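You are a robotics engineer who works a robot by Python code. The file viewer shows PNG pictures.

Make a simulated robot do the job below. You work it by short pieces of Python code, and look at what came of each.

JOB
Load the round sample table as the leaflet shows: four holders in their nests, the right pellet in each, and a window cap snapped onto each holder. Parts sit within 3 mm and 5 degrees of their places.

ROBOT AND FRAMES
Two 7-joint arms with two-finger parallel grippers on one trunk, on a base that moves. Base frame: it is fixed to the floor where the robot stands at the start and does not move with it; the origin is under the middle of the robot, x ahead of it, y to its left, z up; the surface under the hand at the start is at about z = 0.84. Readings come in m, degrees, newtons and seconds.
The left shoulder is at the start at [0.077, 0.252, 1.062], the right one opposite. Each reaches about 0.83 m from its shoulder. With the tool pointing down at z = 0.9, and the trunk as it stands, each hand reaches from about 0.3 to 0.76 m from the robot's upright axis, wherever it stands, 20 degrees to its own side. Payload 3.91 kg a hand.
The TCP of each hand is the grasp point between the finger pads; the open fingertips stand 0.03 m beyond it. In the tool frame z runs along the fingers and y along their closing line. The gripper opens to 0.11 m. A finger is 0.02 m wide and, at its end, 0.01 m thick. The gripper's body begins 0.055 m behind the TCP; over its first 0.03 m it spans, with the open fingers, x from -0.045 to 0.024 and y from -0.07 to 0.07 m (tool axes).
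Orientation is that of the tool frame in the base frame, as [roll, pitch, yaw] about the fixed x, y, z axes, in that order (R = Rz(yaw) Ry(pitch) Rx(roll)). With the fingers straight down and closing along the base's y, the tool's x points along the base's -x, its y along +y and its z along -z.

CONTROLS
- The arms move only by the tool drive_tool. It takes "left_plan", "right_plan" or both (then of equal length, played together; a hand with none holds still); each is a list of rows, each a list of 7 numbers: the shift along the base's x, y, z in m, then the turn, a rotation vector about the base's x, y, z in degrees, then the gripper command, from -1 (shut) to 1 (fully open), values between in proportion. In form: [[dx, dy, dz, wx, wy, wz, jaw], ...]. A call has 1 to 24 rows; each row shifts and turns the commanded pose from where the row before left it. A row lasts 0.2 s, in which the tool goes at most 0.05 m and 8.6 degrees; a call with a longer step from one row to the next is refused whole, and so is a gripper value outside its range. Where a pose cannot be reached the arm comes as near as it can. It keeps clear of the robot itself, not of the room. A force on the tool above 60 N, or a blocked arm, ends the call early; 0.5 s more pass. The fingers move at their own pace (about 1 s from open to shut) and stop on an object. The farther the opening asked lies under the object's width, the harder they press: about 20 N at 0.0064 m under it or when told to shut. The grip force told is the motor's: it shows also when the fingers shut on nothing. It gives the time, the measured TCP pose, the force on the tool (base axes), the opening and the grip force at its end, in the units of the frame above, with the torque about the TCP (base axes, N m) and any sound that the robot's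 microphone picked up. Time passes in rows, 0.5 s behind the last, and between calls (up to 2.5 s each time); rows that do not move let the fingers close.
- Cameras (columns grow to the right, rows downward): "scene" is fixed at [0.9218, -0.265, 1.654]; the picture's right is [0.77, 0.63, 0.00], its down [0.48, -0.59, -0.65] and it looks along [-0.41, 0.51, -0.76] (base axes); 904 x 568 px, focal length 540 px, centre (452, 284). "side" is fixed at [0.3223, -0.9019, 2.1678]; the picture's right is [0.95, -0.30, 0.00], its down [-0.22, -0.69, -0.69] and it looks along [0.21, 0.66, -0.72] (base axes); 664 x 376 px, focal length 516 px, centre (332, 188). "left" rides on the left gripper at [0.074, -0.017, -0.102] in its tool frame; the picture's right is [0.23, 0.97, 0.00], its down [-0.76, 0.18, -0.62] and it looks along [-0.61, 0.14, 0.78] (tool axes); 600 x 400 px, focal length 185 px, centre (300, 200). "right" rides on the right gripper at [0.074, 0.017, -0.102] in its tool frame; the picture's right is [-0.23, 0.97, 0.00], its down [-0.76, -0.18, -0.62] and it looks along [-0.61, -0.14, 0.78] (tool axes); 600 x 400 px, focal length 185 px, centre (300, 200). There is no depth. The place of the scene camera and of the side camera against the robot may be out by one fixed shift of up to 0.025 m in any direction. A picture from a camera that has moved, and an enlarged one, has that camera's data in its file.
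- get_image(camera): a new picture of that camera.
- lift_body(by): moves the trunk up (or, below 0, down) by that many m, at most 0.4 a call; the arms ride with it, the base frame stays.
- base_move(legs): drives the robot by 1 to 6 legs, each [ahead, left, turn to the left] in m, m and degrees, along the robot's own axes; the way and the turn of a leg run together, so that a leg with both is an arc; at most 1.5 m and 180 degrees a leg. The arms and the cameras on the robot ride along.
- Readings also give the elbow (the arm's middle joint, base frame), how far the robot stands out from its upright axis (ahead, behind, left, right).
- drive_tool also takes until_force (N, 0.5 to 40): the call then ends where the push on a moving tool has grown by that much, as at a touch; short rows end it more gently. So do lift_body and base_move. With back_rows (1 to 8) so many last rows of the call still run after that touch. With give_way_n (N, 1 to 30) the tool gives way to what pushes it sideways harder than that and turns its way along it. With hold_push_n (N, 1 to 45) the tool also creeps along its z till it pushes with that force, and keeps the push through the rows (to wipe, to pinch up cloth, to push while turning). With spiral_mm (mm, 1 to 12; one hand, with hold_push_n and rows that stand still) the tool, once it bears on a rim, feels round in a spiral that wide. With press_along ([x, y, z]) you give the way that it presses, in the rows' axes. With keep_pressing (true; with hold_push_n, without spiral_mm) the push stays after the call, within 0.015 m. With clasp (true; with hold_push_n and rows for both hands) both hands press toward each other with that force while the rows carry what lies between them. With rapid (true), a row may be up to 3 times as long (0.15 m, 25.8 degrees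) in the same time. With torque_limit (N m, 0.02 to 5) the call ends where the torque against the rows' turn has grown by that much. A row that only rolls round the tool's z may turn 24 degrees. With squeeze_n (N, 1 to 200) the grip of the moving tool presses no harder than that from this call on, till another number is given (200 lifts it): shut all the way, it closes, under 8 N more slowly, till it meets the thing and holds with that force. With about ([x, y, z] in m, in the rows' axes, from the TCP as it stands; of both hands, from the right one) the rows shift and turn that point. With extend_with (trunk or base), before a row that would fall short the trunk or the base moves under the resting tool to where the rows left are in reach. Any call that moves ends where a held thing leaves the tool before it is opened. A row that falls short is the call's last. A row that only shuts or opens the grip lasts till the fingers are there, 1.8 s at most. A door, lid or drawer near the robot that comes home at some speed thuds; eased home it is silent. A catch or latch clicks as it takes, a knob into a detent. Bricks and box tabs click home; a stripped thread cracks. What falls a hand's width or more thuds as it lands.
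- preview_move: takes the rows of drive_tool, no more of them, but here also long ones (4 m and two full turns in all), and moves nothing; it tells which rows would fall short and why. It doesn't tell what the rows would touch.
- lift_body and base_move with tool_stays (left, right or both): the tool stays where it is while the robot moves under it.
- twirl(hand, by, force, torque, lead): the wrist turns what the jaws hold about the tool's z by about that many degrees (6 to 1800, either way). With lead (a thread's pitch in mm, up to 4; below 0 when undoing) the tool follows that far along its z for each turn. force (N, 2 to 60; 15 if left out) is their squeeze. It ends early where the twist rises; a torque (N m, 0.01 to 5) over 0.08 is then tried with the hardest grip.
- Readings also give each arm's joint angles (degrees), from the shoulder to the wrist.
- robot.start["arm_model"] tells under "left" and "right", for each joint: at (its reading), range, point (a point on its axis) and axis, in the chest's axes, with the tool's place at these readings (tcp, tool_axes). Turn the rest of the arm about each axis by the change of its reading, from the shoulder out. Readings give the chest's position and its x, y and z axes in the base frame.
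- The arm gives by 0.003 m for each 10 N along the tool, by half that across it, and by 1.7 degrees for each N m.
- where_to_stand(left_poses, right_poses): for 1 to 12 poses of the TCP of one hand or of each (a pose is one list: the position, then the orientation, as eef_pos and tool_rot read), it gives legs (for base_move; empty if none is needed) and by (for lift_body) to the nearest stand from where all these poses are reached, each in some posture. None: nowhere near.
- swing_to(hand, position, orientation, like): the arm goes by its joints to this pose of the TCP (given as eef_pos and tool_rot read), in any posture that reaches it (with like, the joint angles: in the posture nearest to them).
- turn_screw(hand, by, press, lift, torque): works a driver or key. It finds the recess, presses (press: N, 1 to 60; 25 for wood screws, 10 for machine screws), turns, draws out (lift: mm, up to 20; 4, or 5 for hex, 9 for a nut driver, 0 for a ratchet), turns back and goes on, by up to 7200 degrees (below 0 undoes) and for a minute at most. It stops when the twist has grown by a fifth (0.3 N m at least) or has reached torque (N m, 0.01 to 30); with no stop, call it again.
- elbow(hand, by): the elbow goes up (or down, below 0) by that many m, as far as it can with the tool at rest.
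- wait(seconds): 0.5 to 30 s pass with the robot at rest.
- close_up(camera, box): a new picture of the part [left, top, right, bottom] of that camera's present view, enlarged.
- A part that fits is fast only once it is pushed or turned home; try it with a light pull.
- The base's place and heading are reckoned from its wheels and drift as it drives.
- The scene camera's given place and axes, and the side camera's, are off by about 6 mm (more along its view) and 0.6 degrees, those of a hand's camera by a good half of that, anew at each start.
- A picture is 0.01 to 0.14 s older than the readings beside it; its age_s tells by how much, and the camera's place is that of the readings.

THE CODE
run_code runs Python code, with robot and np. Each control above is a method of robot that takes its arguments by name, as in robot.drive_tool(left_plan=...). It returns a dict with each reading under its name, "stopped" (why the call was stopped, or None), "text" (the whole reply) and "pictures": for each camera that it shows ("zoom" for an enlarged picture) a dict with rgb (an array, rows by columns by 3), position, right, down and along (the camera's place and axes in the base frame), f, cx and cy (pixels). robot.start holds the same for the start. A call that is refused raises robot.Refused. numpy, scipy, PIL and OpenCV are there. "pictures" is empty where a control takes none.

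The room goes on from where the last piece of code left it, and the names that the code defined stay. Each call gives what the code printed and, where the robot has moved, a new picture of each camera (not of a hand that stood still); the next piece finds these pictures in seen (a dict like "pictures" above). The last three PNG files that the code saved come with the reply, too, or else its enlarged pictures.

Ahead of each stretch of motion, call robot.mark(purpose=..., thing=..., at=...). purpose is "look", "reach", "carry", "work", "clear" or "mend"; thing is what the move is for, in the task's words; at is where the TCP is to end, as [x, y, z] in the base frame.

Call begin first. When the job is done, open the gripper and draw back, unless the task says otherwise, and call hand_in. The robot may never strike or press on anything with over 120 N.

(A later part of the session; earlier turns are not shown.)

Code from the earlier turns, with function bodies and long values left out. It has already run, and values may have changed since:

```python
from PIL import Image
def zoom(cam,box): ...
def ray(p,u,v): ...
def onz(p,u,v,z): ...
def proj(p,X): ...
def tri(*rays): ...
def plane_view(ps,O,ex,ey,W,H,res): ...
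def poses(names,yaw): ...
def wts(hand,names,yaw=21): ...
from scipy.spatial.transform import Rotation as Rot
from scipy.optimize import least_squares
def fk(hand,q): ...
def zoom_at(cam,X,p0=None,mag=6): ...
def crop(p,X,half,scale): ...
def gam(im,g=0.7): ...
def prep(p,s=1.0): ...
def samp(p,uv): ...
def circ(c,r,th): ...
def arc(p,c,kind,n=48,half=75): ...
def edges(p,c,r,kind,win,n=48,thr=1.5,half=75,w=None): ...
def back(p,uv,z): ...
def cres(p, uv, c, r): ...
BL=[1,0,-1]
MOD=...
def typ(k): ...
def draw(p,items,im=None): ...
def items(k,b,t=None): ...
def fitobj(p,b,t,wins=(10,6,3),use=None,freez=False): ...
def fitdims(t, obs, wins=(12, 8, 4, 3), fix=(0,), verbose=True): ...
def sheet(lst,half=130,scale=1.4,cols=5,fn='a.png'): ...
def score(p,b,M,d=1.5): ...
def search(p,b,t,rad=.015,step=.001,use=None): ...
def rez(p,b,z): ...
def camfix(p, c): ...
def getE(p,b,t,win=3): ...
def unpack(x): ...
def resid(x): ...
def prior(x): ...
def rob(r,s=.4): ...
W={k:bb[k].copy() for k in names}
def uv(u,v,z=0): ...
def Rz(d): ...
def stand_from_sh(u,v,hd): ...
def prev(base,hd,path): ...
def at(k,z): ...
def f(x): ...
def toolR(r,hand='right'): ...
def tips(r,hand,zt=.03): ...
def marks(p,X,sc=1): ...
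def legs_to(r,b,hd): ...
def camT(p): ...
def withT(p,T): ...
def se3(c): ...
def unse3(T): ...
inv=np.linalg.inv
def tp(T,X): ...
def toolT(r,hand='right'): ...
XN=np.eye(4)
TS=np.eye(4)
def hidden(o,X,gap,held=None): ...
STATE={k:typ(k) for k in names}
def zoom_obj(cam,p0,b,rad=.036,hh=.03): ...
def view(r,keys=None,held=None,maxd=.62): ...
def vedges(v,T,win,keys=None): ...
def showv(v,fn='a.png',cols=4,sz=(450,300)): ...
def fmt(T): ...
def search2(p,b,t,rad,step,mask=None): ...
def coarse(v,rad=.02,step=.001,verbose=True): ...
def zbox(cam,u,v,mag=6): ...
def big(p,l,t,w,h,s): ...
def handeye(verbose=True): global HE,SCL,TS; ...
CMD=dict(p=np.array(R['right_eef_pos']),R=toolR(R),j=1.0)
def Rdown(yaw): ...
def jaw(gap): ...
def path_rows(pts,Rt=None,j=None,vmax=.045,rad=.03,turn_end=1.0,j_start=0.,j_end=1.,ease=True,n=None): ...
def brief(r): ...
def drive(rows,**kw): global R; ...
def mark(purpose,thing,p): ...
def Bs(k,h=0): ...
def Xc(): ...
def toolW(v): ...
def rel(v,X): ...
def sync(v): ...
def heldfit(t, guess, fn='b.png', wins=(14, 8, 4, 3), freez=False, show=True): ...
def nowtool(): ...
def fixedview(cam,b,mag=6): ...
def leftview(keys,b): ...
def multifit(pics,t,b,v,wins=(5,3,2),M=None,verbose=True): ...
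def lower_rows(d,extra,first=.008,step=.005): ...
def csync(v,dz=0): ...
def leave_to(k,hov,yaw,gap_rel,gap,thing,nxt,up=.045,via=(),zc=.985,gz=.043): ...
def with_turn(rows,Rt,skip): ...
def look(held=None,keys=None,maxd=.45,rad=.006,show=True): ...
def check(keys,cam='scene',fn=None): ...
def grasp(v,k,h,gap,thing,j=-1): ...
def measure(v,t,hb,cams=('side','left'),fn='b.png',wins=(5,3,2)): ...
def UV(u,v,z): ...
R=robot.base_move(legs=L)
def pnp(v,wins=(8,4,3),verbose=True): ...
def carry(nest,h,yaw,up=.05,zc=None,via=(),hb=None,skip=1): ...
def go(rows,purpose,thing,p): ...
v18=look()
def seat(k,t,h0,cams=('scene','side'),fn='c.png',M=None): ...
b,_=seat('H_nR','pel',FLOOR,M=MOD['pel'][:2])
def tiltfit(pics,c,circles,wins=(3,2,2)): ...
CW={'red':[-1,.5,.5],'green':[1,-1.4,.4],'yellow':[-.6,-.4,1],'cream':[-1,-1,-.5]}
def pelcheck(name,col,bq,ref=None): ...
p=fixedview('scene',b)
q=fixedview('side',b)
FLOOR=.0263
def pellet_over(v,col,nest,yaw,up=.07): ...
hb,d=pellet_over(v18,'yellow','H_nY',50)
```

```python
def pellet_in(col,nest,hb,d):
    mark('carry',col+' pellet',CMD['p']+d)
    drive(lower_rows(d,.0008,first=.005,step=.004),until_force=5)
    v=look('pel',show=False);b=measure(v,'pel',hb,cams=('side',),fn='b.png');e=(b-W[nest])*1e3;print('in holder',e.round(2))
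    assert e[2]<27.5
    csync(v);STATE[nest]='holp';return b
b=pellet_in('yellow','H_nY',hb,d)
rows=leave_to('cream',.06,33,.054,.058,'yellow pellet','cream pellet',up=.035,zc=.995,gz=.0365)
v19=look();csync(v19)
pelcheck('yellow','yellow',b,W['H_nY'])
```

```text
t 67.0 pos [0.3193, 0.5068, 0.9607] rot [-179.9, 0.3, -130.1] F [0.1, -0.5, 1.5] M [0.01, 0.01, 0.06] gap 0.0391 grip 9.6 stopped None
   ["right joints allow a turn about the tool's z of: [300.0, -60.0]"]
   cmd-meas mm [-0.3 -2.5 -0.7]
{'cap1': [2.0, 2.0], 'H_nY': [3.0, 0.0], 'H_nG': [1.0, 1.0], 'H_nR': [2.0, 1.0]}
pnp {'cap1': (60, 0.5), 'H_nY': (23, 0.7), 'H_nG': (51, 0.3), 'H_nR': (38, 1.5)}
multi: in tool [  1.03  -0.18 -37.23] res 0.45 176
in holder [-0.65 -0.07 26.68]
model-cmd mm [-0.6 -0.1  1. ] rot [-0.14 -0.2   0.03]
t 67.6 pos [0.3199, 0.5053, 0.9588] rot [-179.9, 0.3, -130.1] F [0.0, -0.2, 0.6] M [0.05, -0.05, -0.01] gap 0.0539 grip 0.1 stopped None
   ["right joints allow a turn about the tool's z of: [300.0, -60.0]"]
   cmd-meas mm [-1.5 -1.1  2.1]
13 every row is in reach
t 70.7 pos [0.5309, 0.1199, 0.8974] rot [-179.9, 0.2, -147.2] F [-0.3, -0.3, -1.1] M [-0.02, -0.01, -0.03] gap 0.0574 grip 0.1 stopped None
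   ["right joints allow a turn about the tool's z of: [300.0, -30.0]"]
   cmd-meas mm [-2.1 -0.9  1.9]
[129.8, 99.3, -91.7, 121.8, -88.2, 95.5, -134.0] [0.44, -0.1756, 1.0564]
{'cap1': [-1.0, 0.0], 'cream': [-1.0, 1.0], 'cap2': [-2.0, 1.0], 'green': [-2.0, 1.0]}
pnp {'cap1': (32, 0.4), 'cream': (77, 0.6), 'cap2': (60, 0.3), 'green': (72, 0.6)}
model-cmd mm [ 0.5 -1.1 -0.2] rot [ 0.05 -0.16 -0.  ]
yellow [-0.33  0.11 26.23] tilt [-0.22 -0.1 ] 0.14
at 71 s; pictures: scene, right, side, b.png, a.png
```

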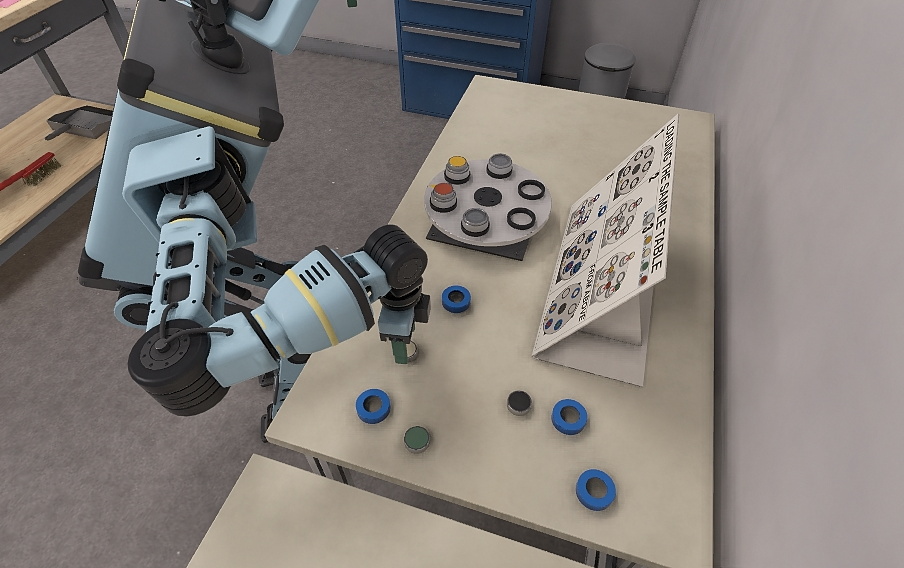

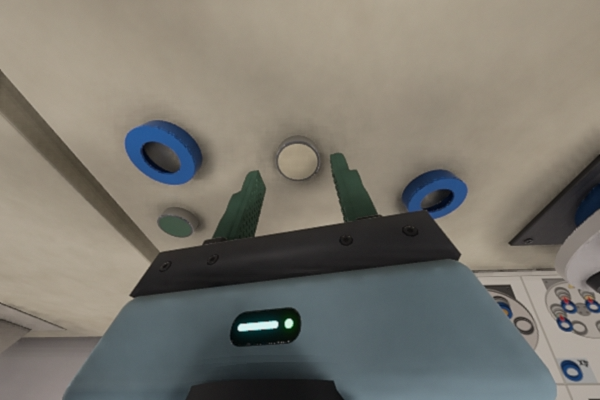

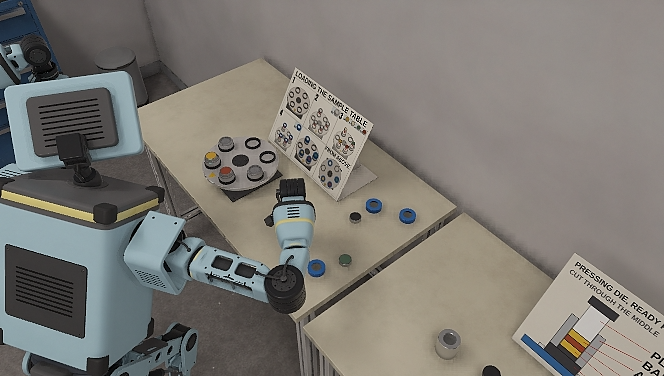

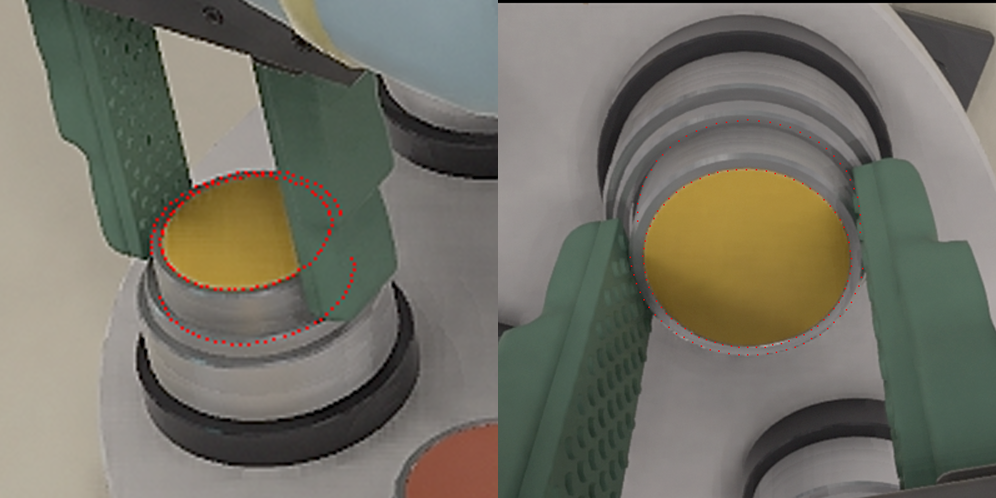

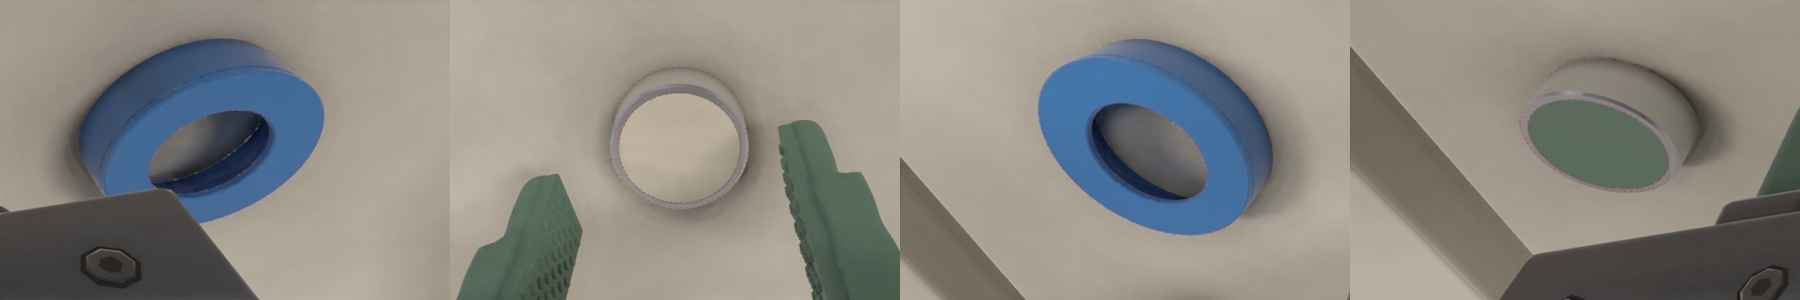

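```python
W['P_yellow']=W['H_nY']+np.array([-.00033,.00011,.0263]);STATE['P_yellow']='p_yellow'
W['P_red']=W['H_nR']+np.array([.00038,.00077,.0262]);STATE['P_red']='p_red'
bh_,_=seat('H_nR','holp',0,fn=None)
hb,d=pellet_over(v19,'cream','H_nC',55,up=.06)
```

```text
H_nR holp [0.24 0.45 0.1 ] 0.25 127
grasp delta [ -0.5   1.2 -23.3]
t 72.4 pos [0.53, 0.1216, 0.8746] rot [-179.8, 0.2, -147.2] F [0.6, 0.1, 0.2] M [-0.01, 0.02, 0.0] gap 0.0387 grip 9.9 stopped None
   ["right joints allow a turn about the tool's z of: [300.0, -30.0]"]
   cmd-meas mm [-1.2 -2.6  1.2]
held [ -0.42  -0.22 -35.27] res 0.5 115
15 every row is in reach
t 75.8 pos [0.3804, 0.5838, 0.972] rot [-179.9, 0.0, -125.1] F [-0.6, -0.4, -0.5] M [0.01, 0.0, -0.01] gap 0.0387 grip 9.7 stopped None
   ["right joints allow a turn about the tool's z of: [310.0, -30.0]"]
   cmd-meas mm [-1.4 -2.   0.3]
[130.4, 12.3, -86.8, 53.6, -86.5, 98.8, -136.8] [0.3929, 0.2819, 1.114]
{'n4': [1.0, 1.0], 'n5': [1.0, 1.0], 'H_nC': [2.0, 1.0], 'H_nY': [2.0, 1.0], 'H_nG': [1.0, 1.0], 'P_yellow': [1.0, 1.0]}
pnp {'n4': (74, 0.3), 'n5': (33, 0.3), 'H_nC': (38, 0.5), 'H_nG': (49, 0.5), 'P_yellow': (22, 0.5)}
model-cmd mm [0.4 0.9 0.3] rot [-0.05  0.03 -0.05]
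multi: in tool [ -0.33  -0.21 -35.51] res 0.37 154
d [ -0.41  -0.91 -13.79]
at 76 s; pictures: scene, right, side, a.png, b.png
```

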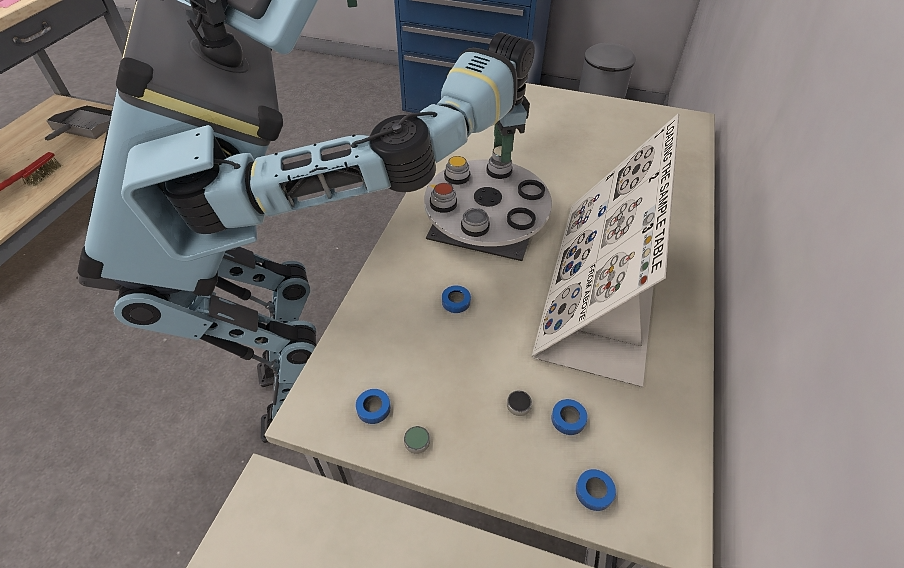

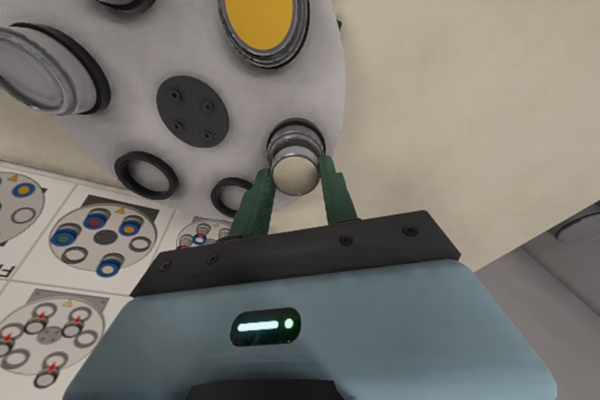

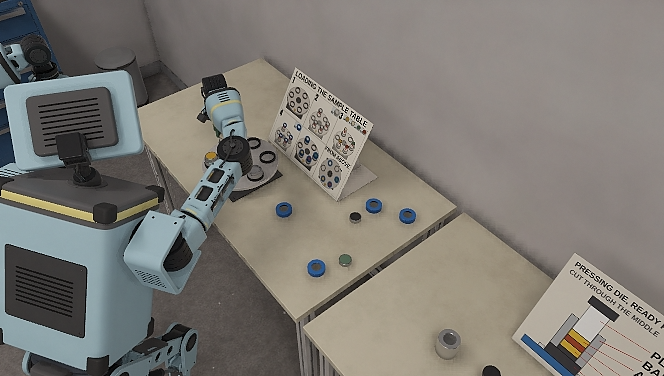

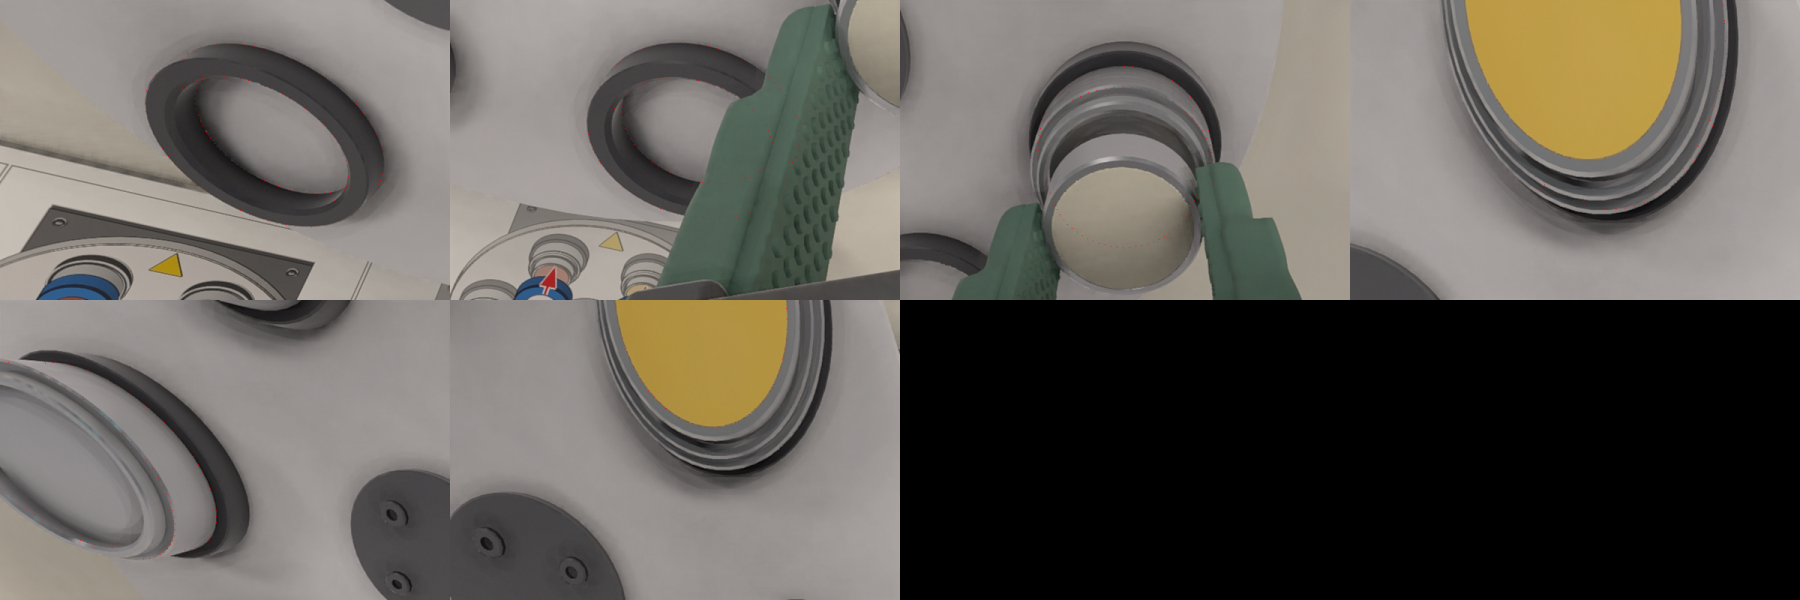

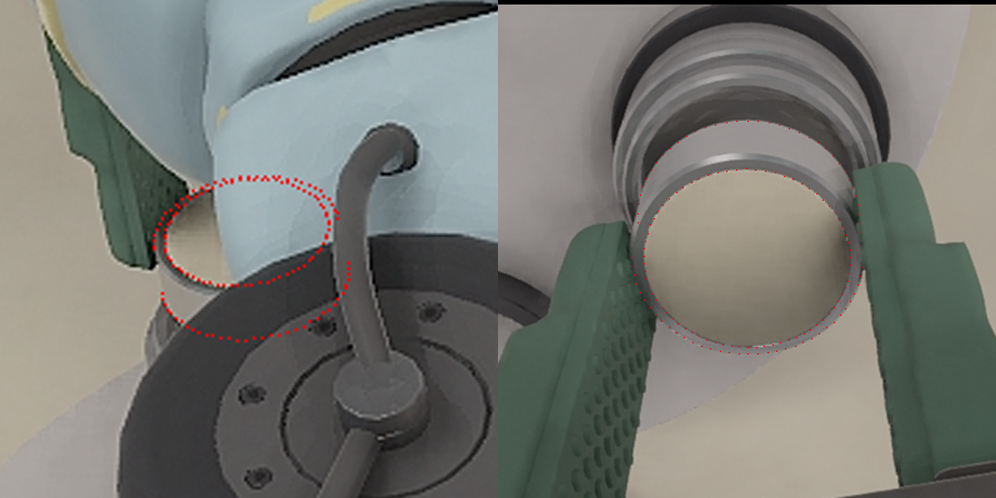

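```python
b=pellet_in('cream','H_nC',hb,d)
rows=leave_to('green',.06,22,.054,.058,'cream pellet','green pellet',up=.035,zc=.995,gz=.0365)
v20=look();csync(v20)
c=pelcheck('cream','cream',b,W['H_nC']);W['P_cream']=c;STATE['P_cream']='p_cream'
```

```text
t 77.0 pos [0.3805, 0.5823, 0.9591] rot [-179.9, 0.1, -125.1] F [0.9, 0.7, 4.4] M [0.01, 0.04, -0.03] gap 0.0387 grip 9.4 stopped None
   ["right joints allow a turn about the tool's z of: [310.0, -30.0]"]
   cmd-meas mm [-1.5 -0.6 -1.1]
{'n4': [1.0, 1.0], 'n5': [1.0, 0.0], 'H_nC': [2.0, 0.0], 'H_nY': [2.0, 1.0], 'H_nG': [1.0, 2.0], 'P_yellow': [2.0, 1.0]}
pnp {'n4': (73, 0.3), 'n5': (31, 0.3), 'H_nC': (27, 0.5), 'H_nG': (34, 0.3), 'P_yellow': (22, 0.3)}
multi: in tool [ -0.2   -0.29 -35.74] res 0.45 143
in holder [-0.45  0.06 26.95]
model-cmd mm [-0.6 -0.   1.7] rot [-0.   -0.01 -0.06]
t 78.0 pos [0.3805, 0.5823, 0.959] rot [-179.9, 0.0, -125.3] F [-0.4, 0.4, -0.5] M [-0.01, -0.06, -0.01] gap 0.0538 grip 0.0 stopped None
   ["right joints allow a turn about the tool's z of: [310.0, -30.0]"]
   cmd-meas mm [-2.1 -0.6  0.7]
17 every row is in reach
t 81.9 pos [0.6579, 0.0121, 0.8965] rot [-180.0, 0.1, -158.0] F [0.0, 0.2, 0.2] M [0.01, -0.02, 0.01] gap 0.0578 grip 0.1 stopped None
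   ["right joints allow a turn about the tool's z of: [320.0, -10.0]"]
   cmd-meas mm [-1.2 -1.5  2.7]
[126.8, 102.9, -89.6, 93.6, -90.8, 94.9, -155.1] [0.426, -0.1941, 1.0631]
{'cap2': [-1.0, 2.0], 'green': [-1.0, 2.0]}
pnp {'green': (76, 0.4)}
model-cmd mm [ 2.1 -0.2 -3.9] rot [-0.    0.12  0.04]
cream [-0.36 -0.06 26.22] tilt [-0.23 -0.08] 0.19
at 82 s; pictures: scene, right, side, b.png, a.png
```

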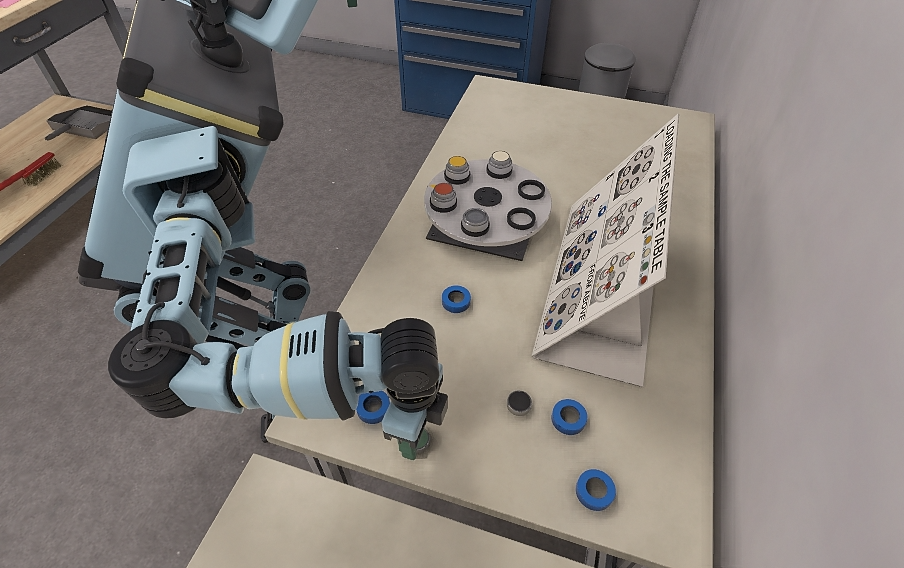

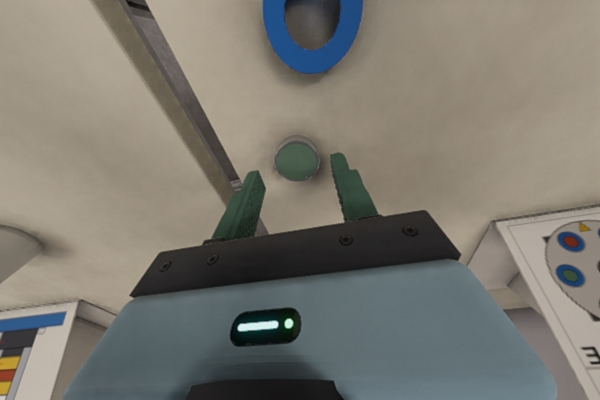

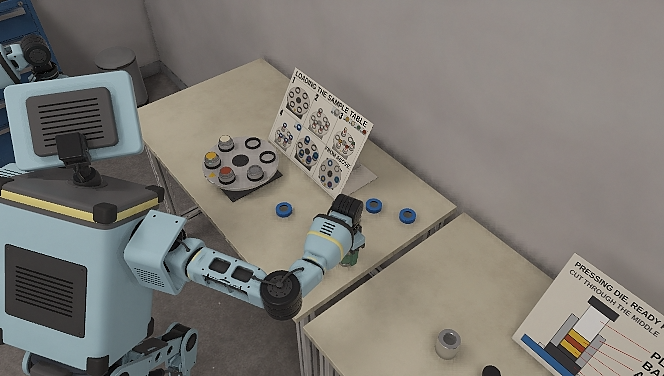

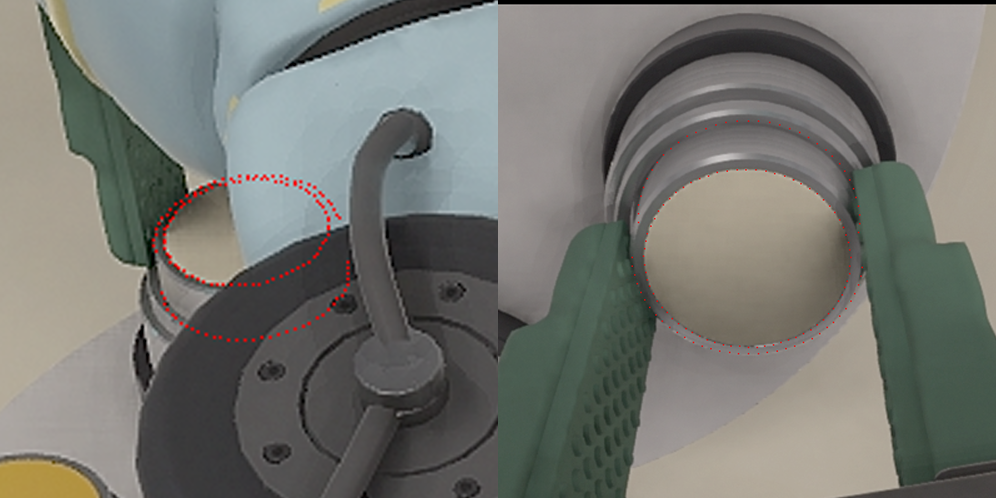

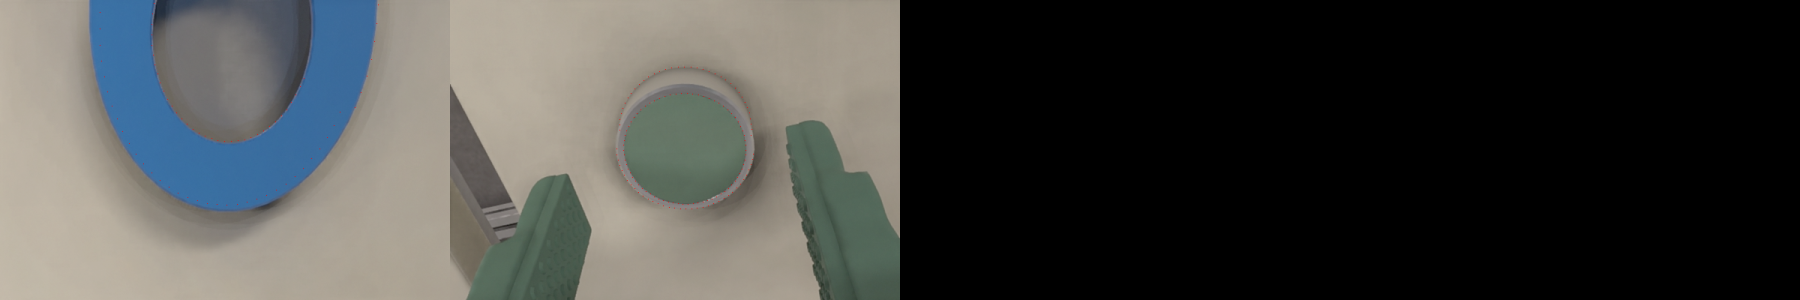

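```python
MOD['captop']=[[.02744,.0158,'full',BL],[.0153,.0150,'full',[-1,0,1]]]
z_,b_,t_=v20['Z']['cap2'];v20['Z']['cap2']=(z_,b_,'captop');pnp(v20,(5,3));csync(v20)
print((v20['Tc']@inv(XN))[:3,3],CMD['p'])
hb,d=pellet_over(v20,'green','H_nG',42,up=.06)
```

```text
pnp {'cap2': (48, 0.7), 'green': (79, 0.8)}
model-cmd mm [-0.4 -0.   0.7] rot [-0.    0.12  0.04]
[0.65715116 0.01235006 0.89564609] [0.65839021 0.01041306 0.89593798]
grasp delta [ -1.7   0.2 -20.3]
t 83.4 pos [0.6577, 0.0127, 0.8759] rot [-180.0, 0.1, -158.0] F [-0.9, -0.3, 0.4] M [0.0, 0.01, -0.04] gap 0.0393 grip 12.1 stopped None
   ["right joints allow a turn about the tool's z of: [320.0, -10.0]"]
   cmd-meas mm [-1.  -2.1 -0.2]
held [  1.78  -1.   -41.98] res 1.0 87
14 every row is in reach
t 86.7 pos [0.4514, 0.4035, 0.9777] rot [-179.9, -0.1, -138.3] F [-0.1, -0.8, -0.5] M [-0.02, 0.06, -0.01] gap 0.0393 grip 11.7 stopped None
   ["right joints allow a turn about the tool's z of: [290.0, -50.0]"]
   cmd-meas mm [-0.3 -0.9  1.4]
[129.2, 47.7, -82.4, 95.6, -83.9, 102.5, -116.5] [0.4998, 0.1049, 1.1011]
{'cap1': [1.0, 1.0], 'H_nC': [2.0, 2.0], 'H_nY': [2.0, 2.0], 'H_nG': [2.0, 2.0], 'H_nR': [2.0, 2.0], 'P_yellow': [2.0, 2.0], 'P_red': [2.0, 2.0], 'P_cream': [2.0, 2.0]}
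pnp {'cap1': (60, 0.3), 'H_nC': (37, 0.8), 'H_nY': (36, 0.3), 'H_nG': (34, 0.7), 'H_nR': (40, 1.1), 'P_yellow': (40, 0.3), 'P_red': (40, 0.5), 'P_cream': (21, 0.2)}
model-cmd mm [-1.4 -1.2 -0.5] rot [-0.25 -0.03 -0.25]
multi: in tool [  1.07  -0.52 -40.18] res 1.01 105
d [  2.23   1.52 -15.05]
at 87 s; pictures: scene, right, side, a.png, b.png
```

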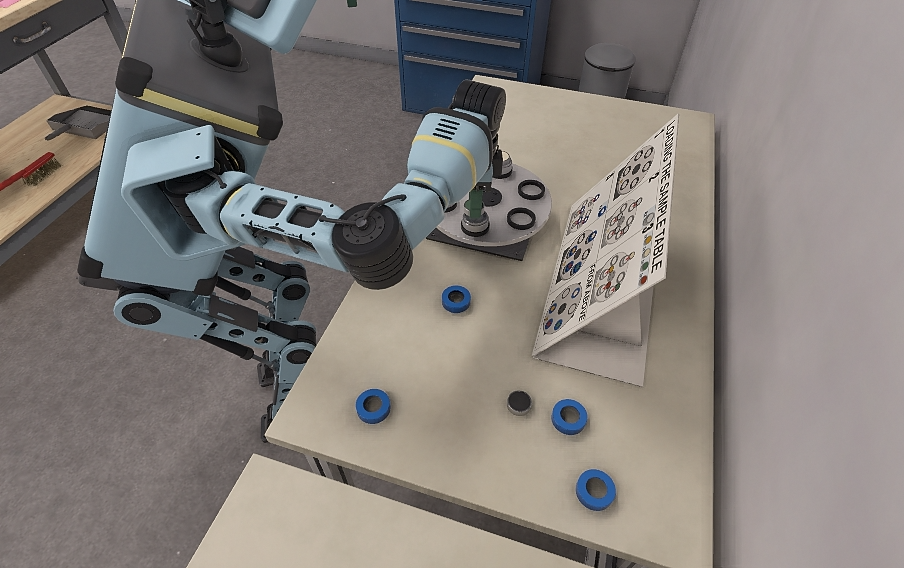

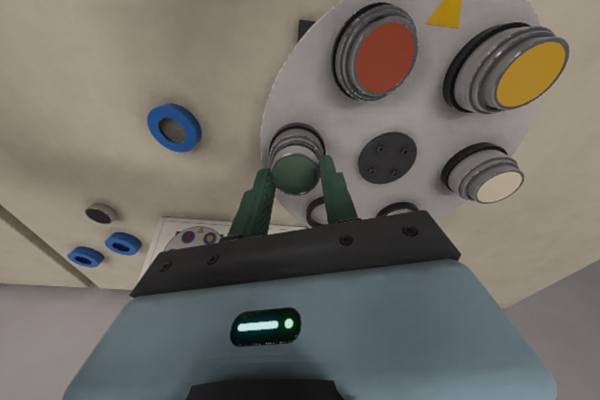

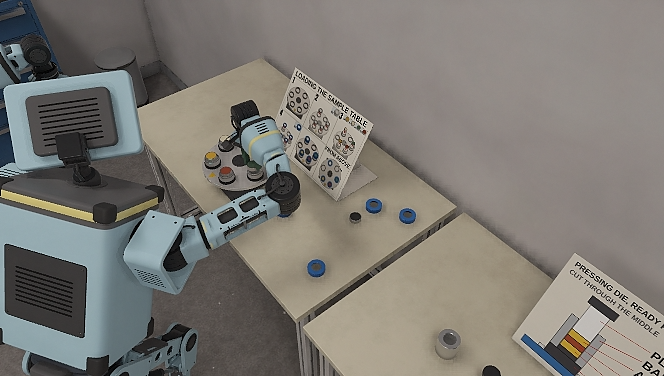

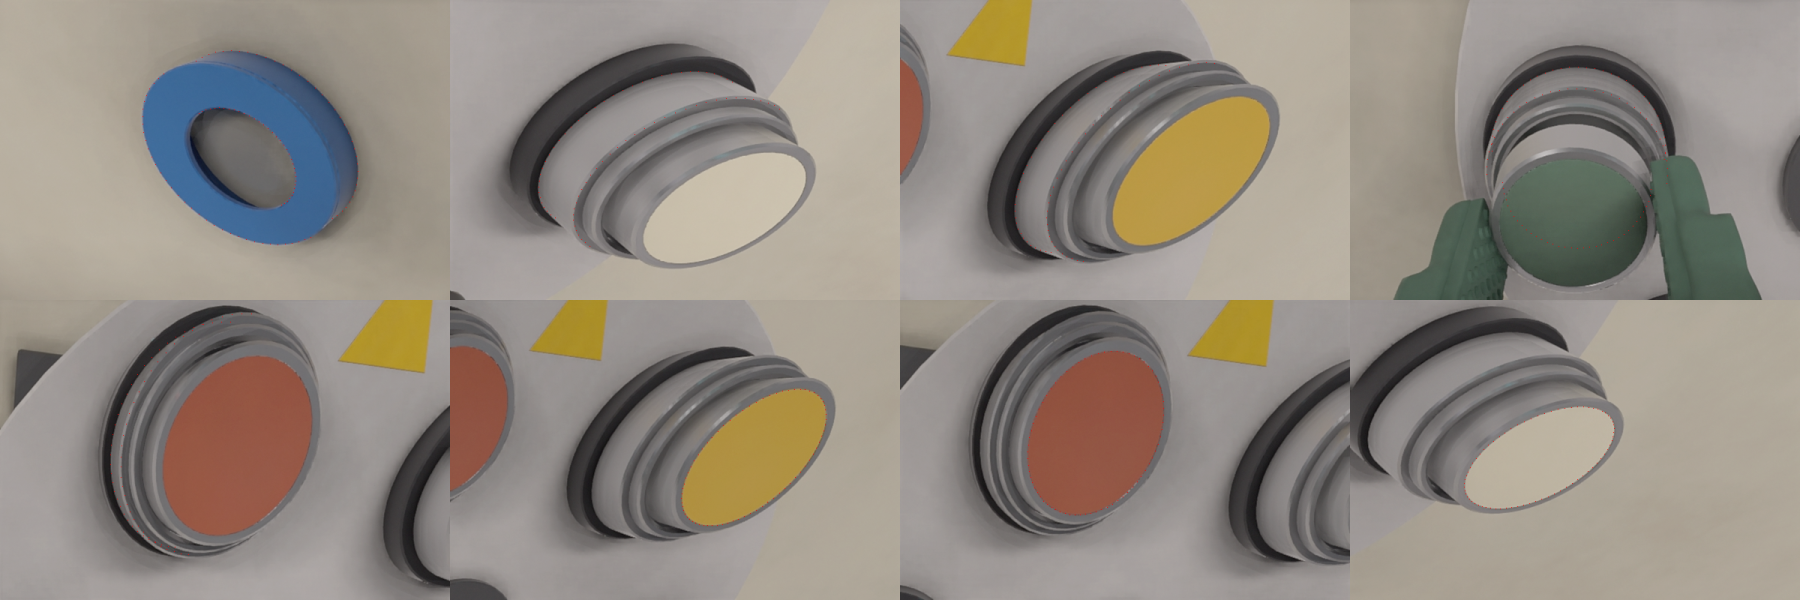

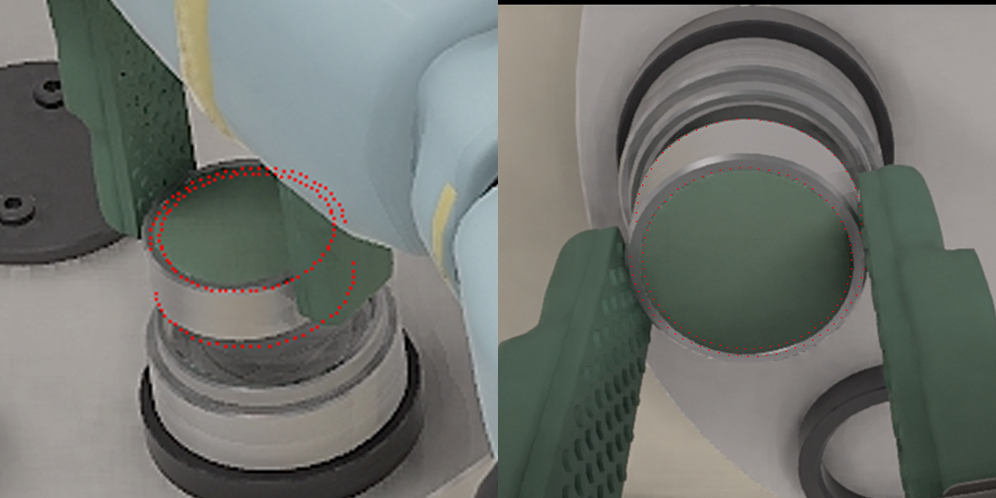

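```python
v21=look('pel',show=False)
MOD['pelg']=[[MOD['pel'][0][0],MOD['pel'][0][1],'full',CW['green']],[MOD['pel'][2][0],0.,'near',[-1,-1,-1]]]
hb=heldfit('pelg',[0,0,-.037],freez=True,fn='c.png',wins=(8,4,3))
b=measure(v21,'pelg',hb,cams=('side',),wins=(4,3,2));d=TS[:3,:3]@(W['H_nG']+[0,0,FLOOR]-b);print('d',(d*1e3).round(2))
```

```text
{'cap1': [1.0, 1.0], 'H_nC': [2.0, 2.0], 'H_nY': [2.0, 2.0], 'H_nG': [2.0, 2.0], 'H_nR': [2.0, 2.0], 'P_yellow': [2.0, 2.0], 'P_red': [2.0, 2.0], 'P_cream': [2.0, 2.0]}
pnp {'cap1': (60, 0.2), 'H_nC': (37, 0.8), 'H_nY': (36, 0.3), 'H_nG': (34, 0.7), 'H_nR': (40, 1.0), 'P_yellow': (40, 0.3), 'P_red': (40, 0.5), 'P_cream': (21, 0.2)}
held [  0.08  -0.36 -37.48] res 0.25 92
multi: in tool [ 2.000e-02 -3.100e-01 -3.731e+01] res 0.25 144
d [  3.15   2.05 -17.92]
at 87 s; pictures: c.png, b.png
```

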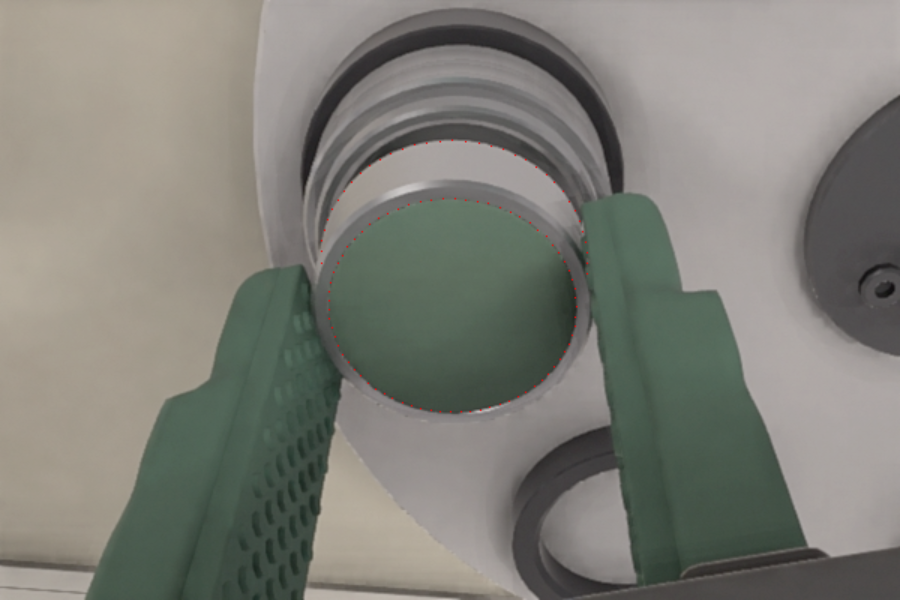

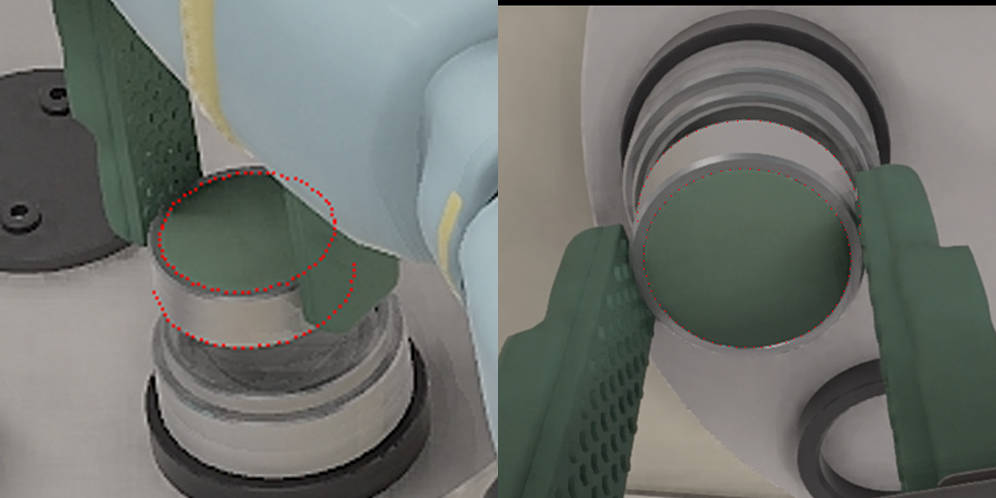

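```python
mark('carry','green pellet',CMD['p']+d)
drive(lower_rows(d,.0008,first=.005,step=.004),until_force=5)
v=look('pel',show=False);b=measure(v,'pelg',hb,cams=('side',),fn='b.png',wins=(4,3,2));e=(b-W['H_nG'])*1e3;print('in holder',e.round(2))
assert e[2]<27.5
csync(v);STATE['H_nG']='holp'
rows=leave_to('cap1',.062,36,.054,.074,'green pellet','window cap',up=.035,zc=.99,gz=.0335)
v22=look();csync(v22)
c=pelcheck('green','green',b,W['H_nG']);W['P_green']=c;STATE['P_green']='p_green'
```

```text
t 88.1 pos [0.4535, 0.4065, 0.9605] rot [-179.8, 0.1, -137.9] F [0.2, 0.7, -0.7] M [0.02, 0.05, 0.03] gap 0.0393 grip 11.4 stopped None
   ["right joints allow a turn about the tool's z of: [290.0, -50.0]"]
   cmd-meas mm [-0.7 -3.1 -0.6]
{'cap1': [2.0, 2.0], 'H_nC': [1.0, 0.0], 'H_nY': [2.0, 0.0], 'H_nG': [2.0, 2.0], 'H_nR': [2.0, 1.0], 'P_yellow': [2.0, -1.0], 'P_red': [2.0, 0.0], 'P_cream': [1.0, -1.0]}
pnp {'cap1': (60, 0.2), 'H_nC': (30, 0.6), 'H_nY': (31, 0.5), 'H_nG': (17, 1.7), 'H_nR': (40, 1.1), 'P_yellow': (33, 0.3), 'P_red': (40, 0.5), 'P_cream': (17, 0.4)}
multi: in tool [  0.24  -0.34 -37.62] res 0.29 122
in holder [ 0.38  1.64 26.36]
model-cmd mm [0.1 1.6 1.2] rot [-0.29 -0.05 -0.03]
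t 88.7 pos [0.4535, 0.4064, 0.9605] rot [-179.7, 0.0, -137.8] F [-0.4, -0.2, -1.4] M [0.0, 0.0, 0.04] gap 0.0544 grip 0.1 stopped None
   ["right joints allow a turn about the tool's z of: [290.0, -50.0]"]
   cmd-meas mm [-0.5 -1.4  0.6]
7 every row is in reach
t 90.6 pos [0.5202, 0.2678, 0.9018] rot [-180.0, -0.1, -143.9] F [-0.4, -0.6, 0.1] M [0.0, 0.02, -0.02] gap 0.0742 grip 0.1 stopped None
   ["right joints allow a turn about the tool's z of: [290.0, -40.0]"]
   cmd-meas mm [-0.3 -1.5 -0.5]
[122.0, 73.4, -85.7, 109.3, -88.5, 94.2, -123.8] [0.5018, -0.039, 1.0678]
{'cap1': [1.0, 2.0], 'H_nG': [2.0, 2.0]}
pnp {'cap1': (59, 0.5), 'H_nG': (17, 0.5)}
model-cmd mm [ 0.1 -0.1 -0.3] rot [-0.15  0.22  0.38]
green [-0.06  1.42 26.18] tilt [-0.15  0.  ] 0.17
at 91 s; pictures: scene, right, side, b.png, a.png
```

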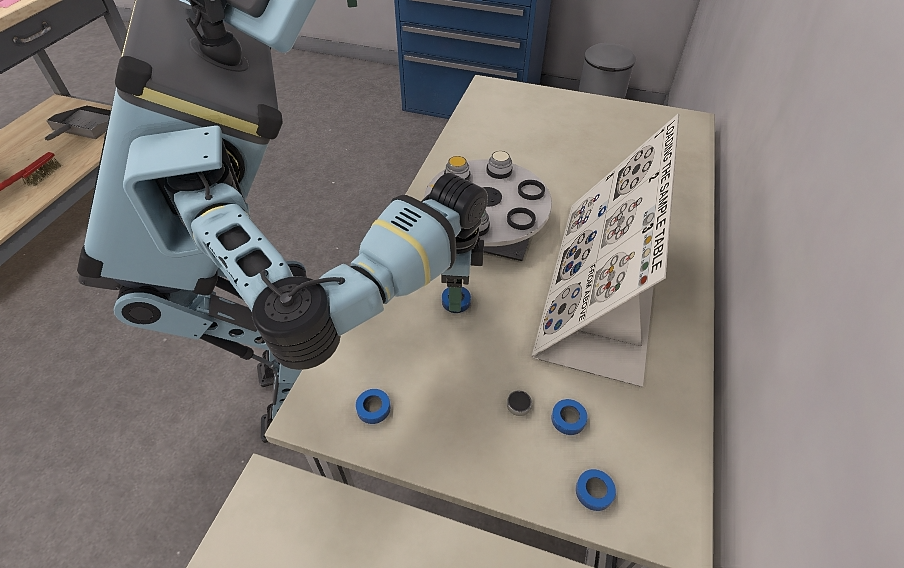

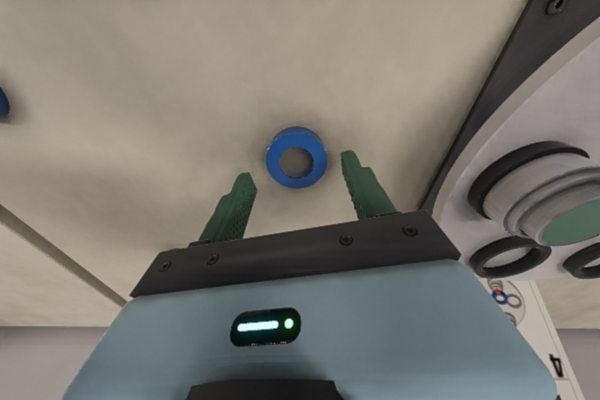

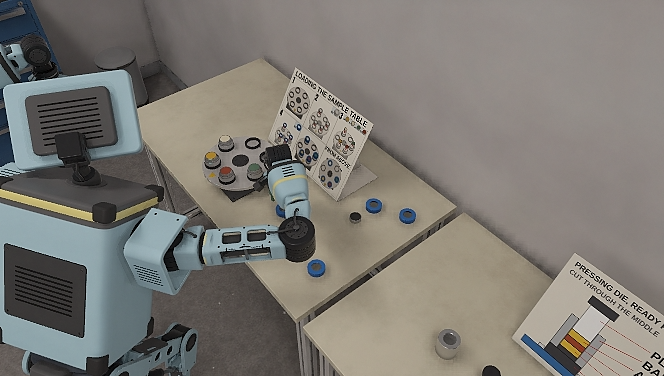

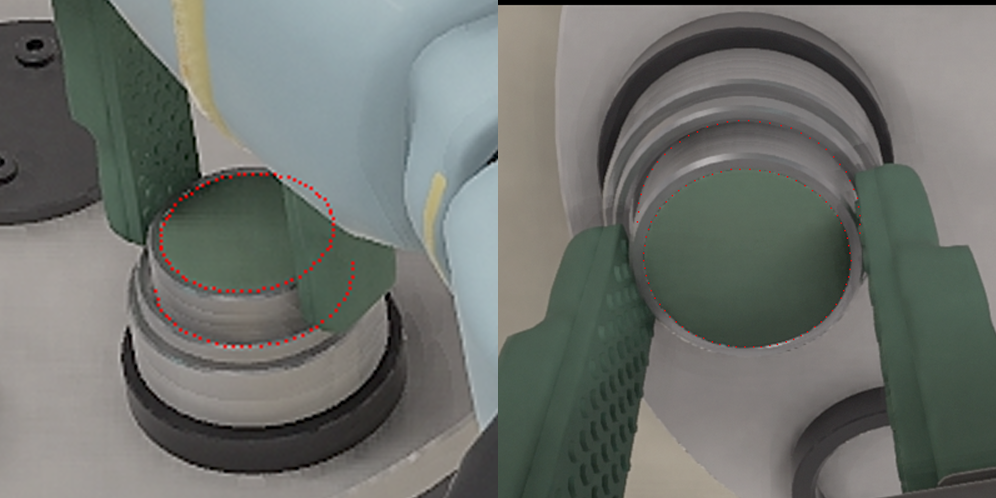

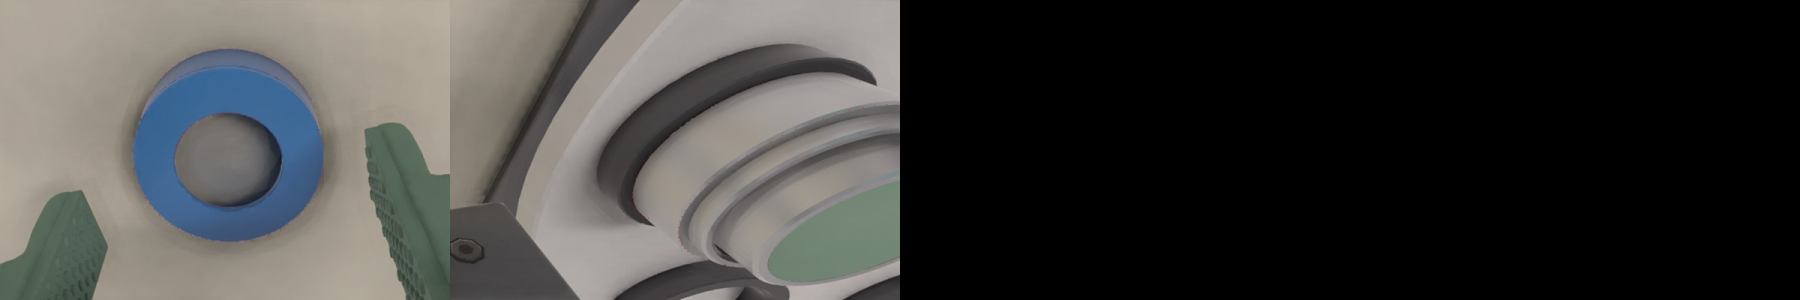

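```python
def remeasure(keys,cams=('side',)):
    for k in keys:
        pics=[fixedview(c,W[k]+[0,0,.015]) for c in cams];b=W[k].copy()
        for win in (4,3,2):
            E=[(p,edges(p,b+[0,0,h],r,kind,win,n=96,w=w,half=80),r,h) for p in pics for r,h,kind,w in MOD['holp']]
            s=least_squares(lambda x:np.concatenate([cres(p,e,np.array([x[0],x[1],b[2]+h]),r) for p,e,r,h in E if len(e)]),b[:2],loss='soft_l1',f_scale=.4,x_scale=.001);b[:2]=s.x
        print(k,'moved',((b-W[k])[:2]*1e3).round(2),'from nest',((b-W[k[2:]])[:2]*1e3).round(2),np.median(abs(s.fun)).round(2),len(s.fun));W[k]=b
remeasure(['H_nC','H_nY'],('side','scene'));remeasure(['H_nR','H_nG'])
SH=.0255
def cap_over(v,k,nest,yaw,up=.07,via=(),skip=1,cams=('side',)):
    grasp(v,k,.0335,.068,'window cap')
    assert abs(R['right_finger_gap']-.054)<.0025
    hb=heldfit('cap',[0,0,-.0335],freez=True,show=False,wins=(10,5,3))
    rows,end=carry(nest,.048,yaw,hb=hb,up=up,via=via,skip=skip)
    go(rows,'carry','window cap',end-[0,0,.048-SH])
    v=look('cap');csync(v)
    b=measure(v,'cap',hb,cams=cams);d=TS[:3,:3]@(W[nest]+[0,0,SH]-b);print('d',(d*1e3).round(2))
    return hb,d,v
hb,d,v23=cap_over(v22,'cap1','H_nG',45)
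```

```text
H_nC moved [-0.03  0.  ] from nest [0.67 0.47] 0.25 192
H_nY moved [0.02 0.06] from nest [-0.18  0.83] 0.25 168
H_nR moved [0.2  0.53] from nest [0.49 0.04] 0.25 96
H_nG moved [-0.05  1.13] from nest [-0.02  0.75] 0.25 96
grasp delta [ -0.1   0.1 -28.2]
t 92.5 pos [0.521, 0.2672, 0.8722] rot [-180.0, 0.2, -144.0] F [-0.8, -0.1, 0.3] M [0.0, 0.03, -0.01] gap 0.0543 grip 20.5 stopped None
   ["right joints allow a turn about the tool's z of: [290.0, -40.0]"]
   cmd-meas mm [-1.1 -0.9  0.6]
held [  0.05  -0.34 -33.87] res 0.24 89
8 every row is in reach
t 94.5 pos [0.4541, 0.4058, 0.9788] rot [179.9, 0.0, -135.1] F [-0.7, 0.4, 0.8] M [-0.01, -0.01, 0.01] gap 0.0543 grip 19.5 stopped None
   ["right joints allow a turn about the tool's z of: [290.0, -50.0]"]
   cmd-meas mm [-1.4 -1.4  0.2]
[129.4, 47.5, -82.8, 94.7, -83.9, 102.1, -120.4] [0.5013, 0.1083, 1.0976]
{'H_nC': [2.0, 1.0], 'H_nY': [2.0, 1.0], 'H_nR': [2.0, 1.0], 'P_yellow': [2.0, 1.0], 'P_red': [2.0, 1.0], 'P_cream': [2.0, 1.0]}
pnp {'H_nC': (33, 0.5), 'H_nY': (38, 0.5), 'H_nR': (40, 0.3), 'P_yellow': (40, 0.2), 'P_red': (40, 0.2), 'P_cream': (16, 0.4)}
model-cmd mm [-0.4  0.  -0.1] rot [0.04 0.12 0.01]
multi: in tool [  0.04  -0.33 -33.87] res 0.25 143
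d [  0.48  -0.06 -22.4 ]
at 95 s; pictures: scene, right, side, a.png, b.png
```

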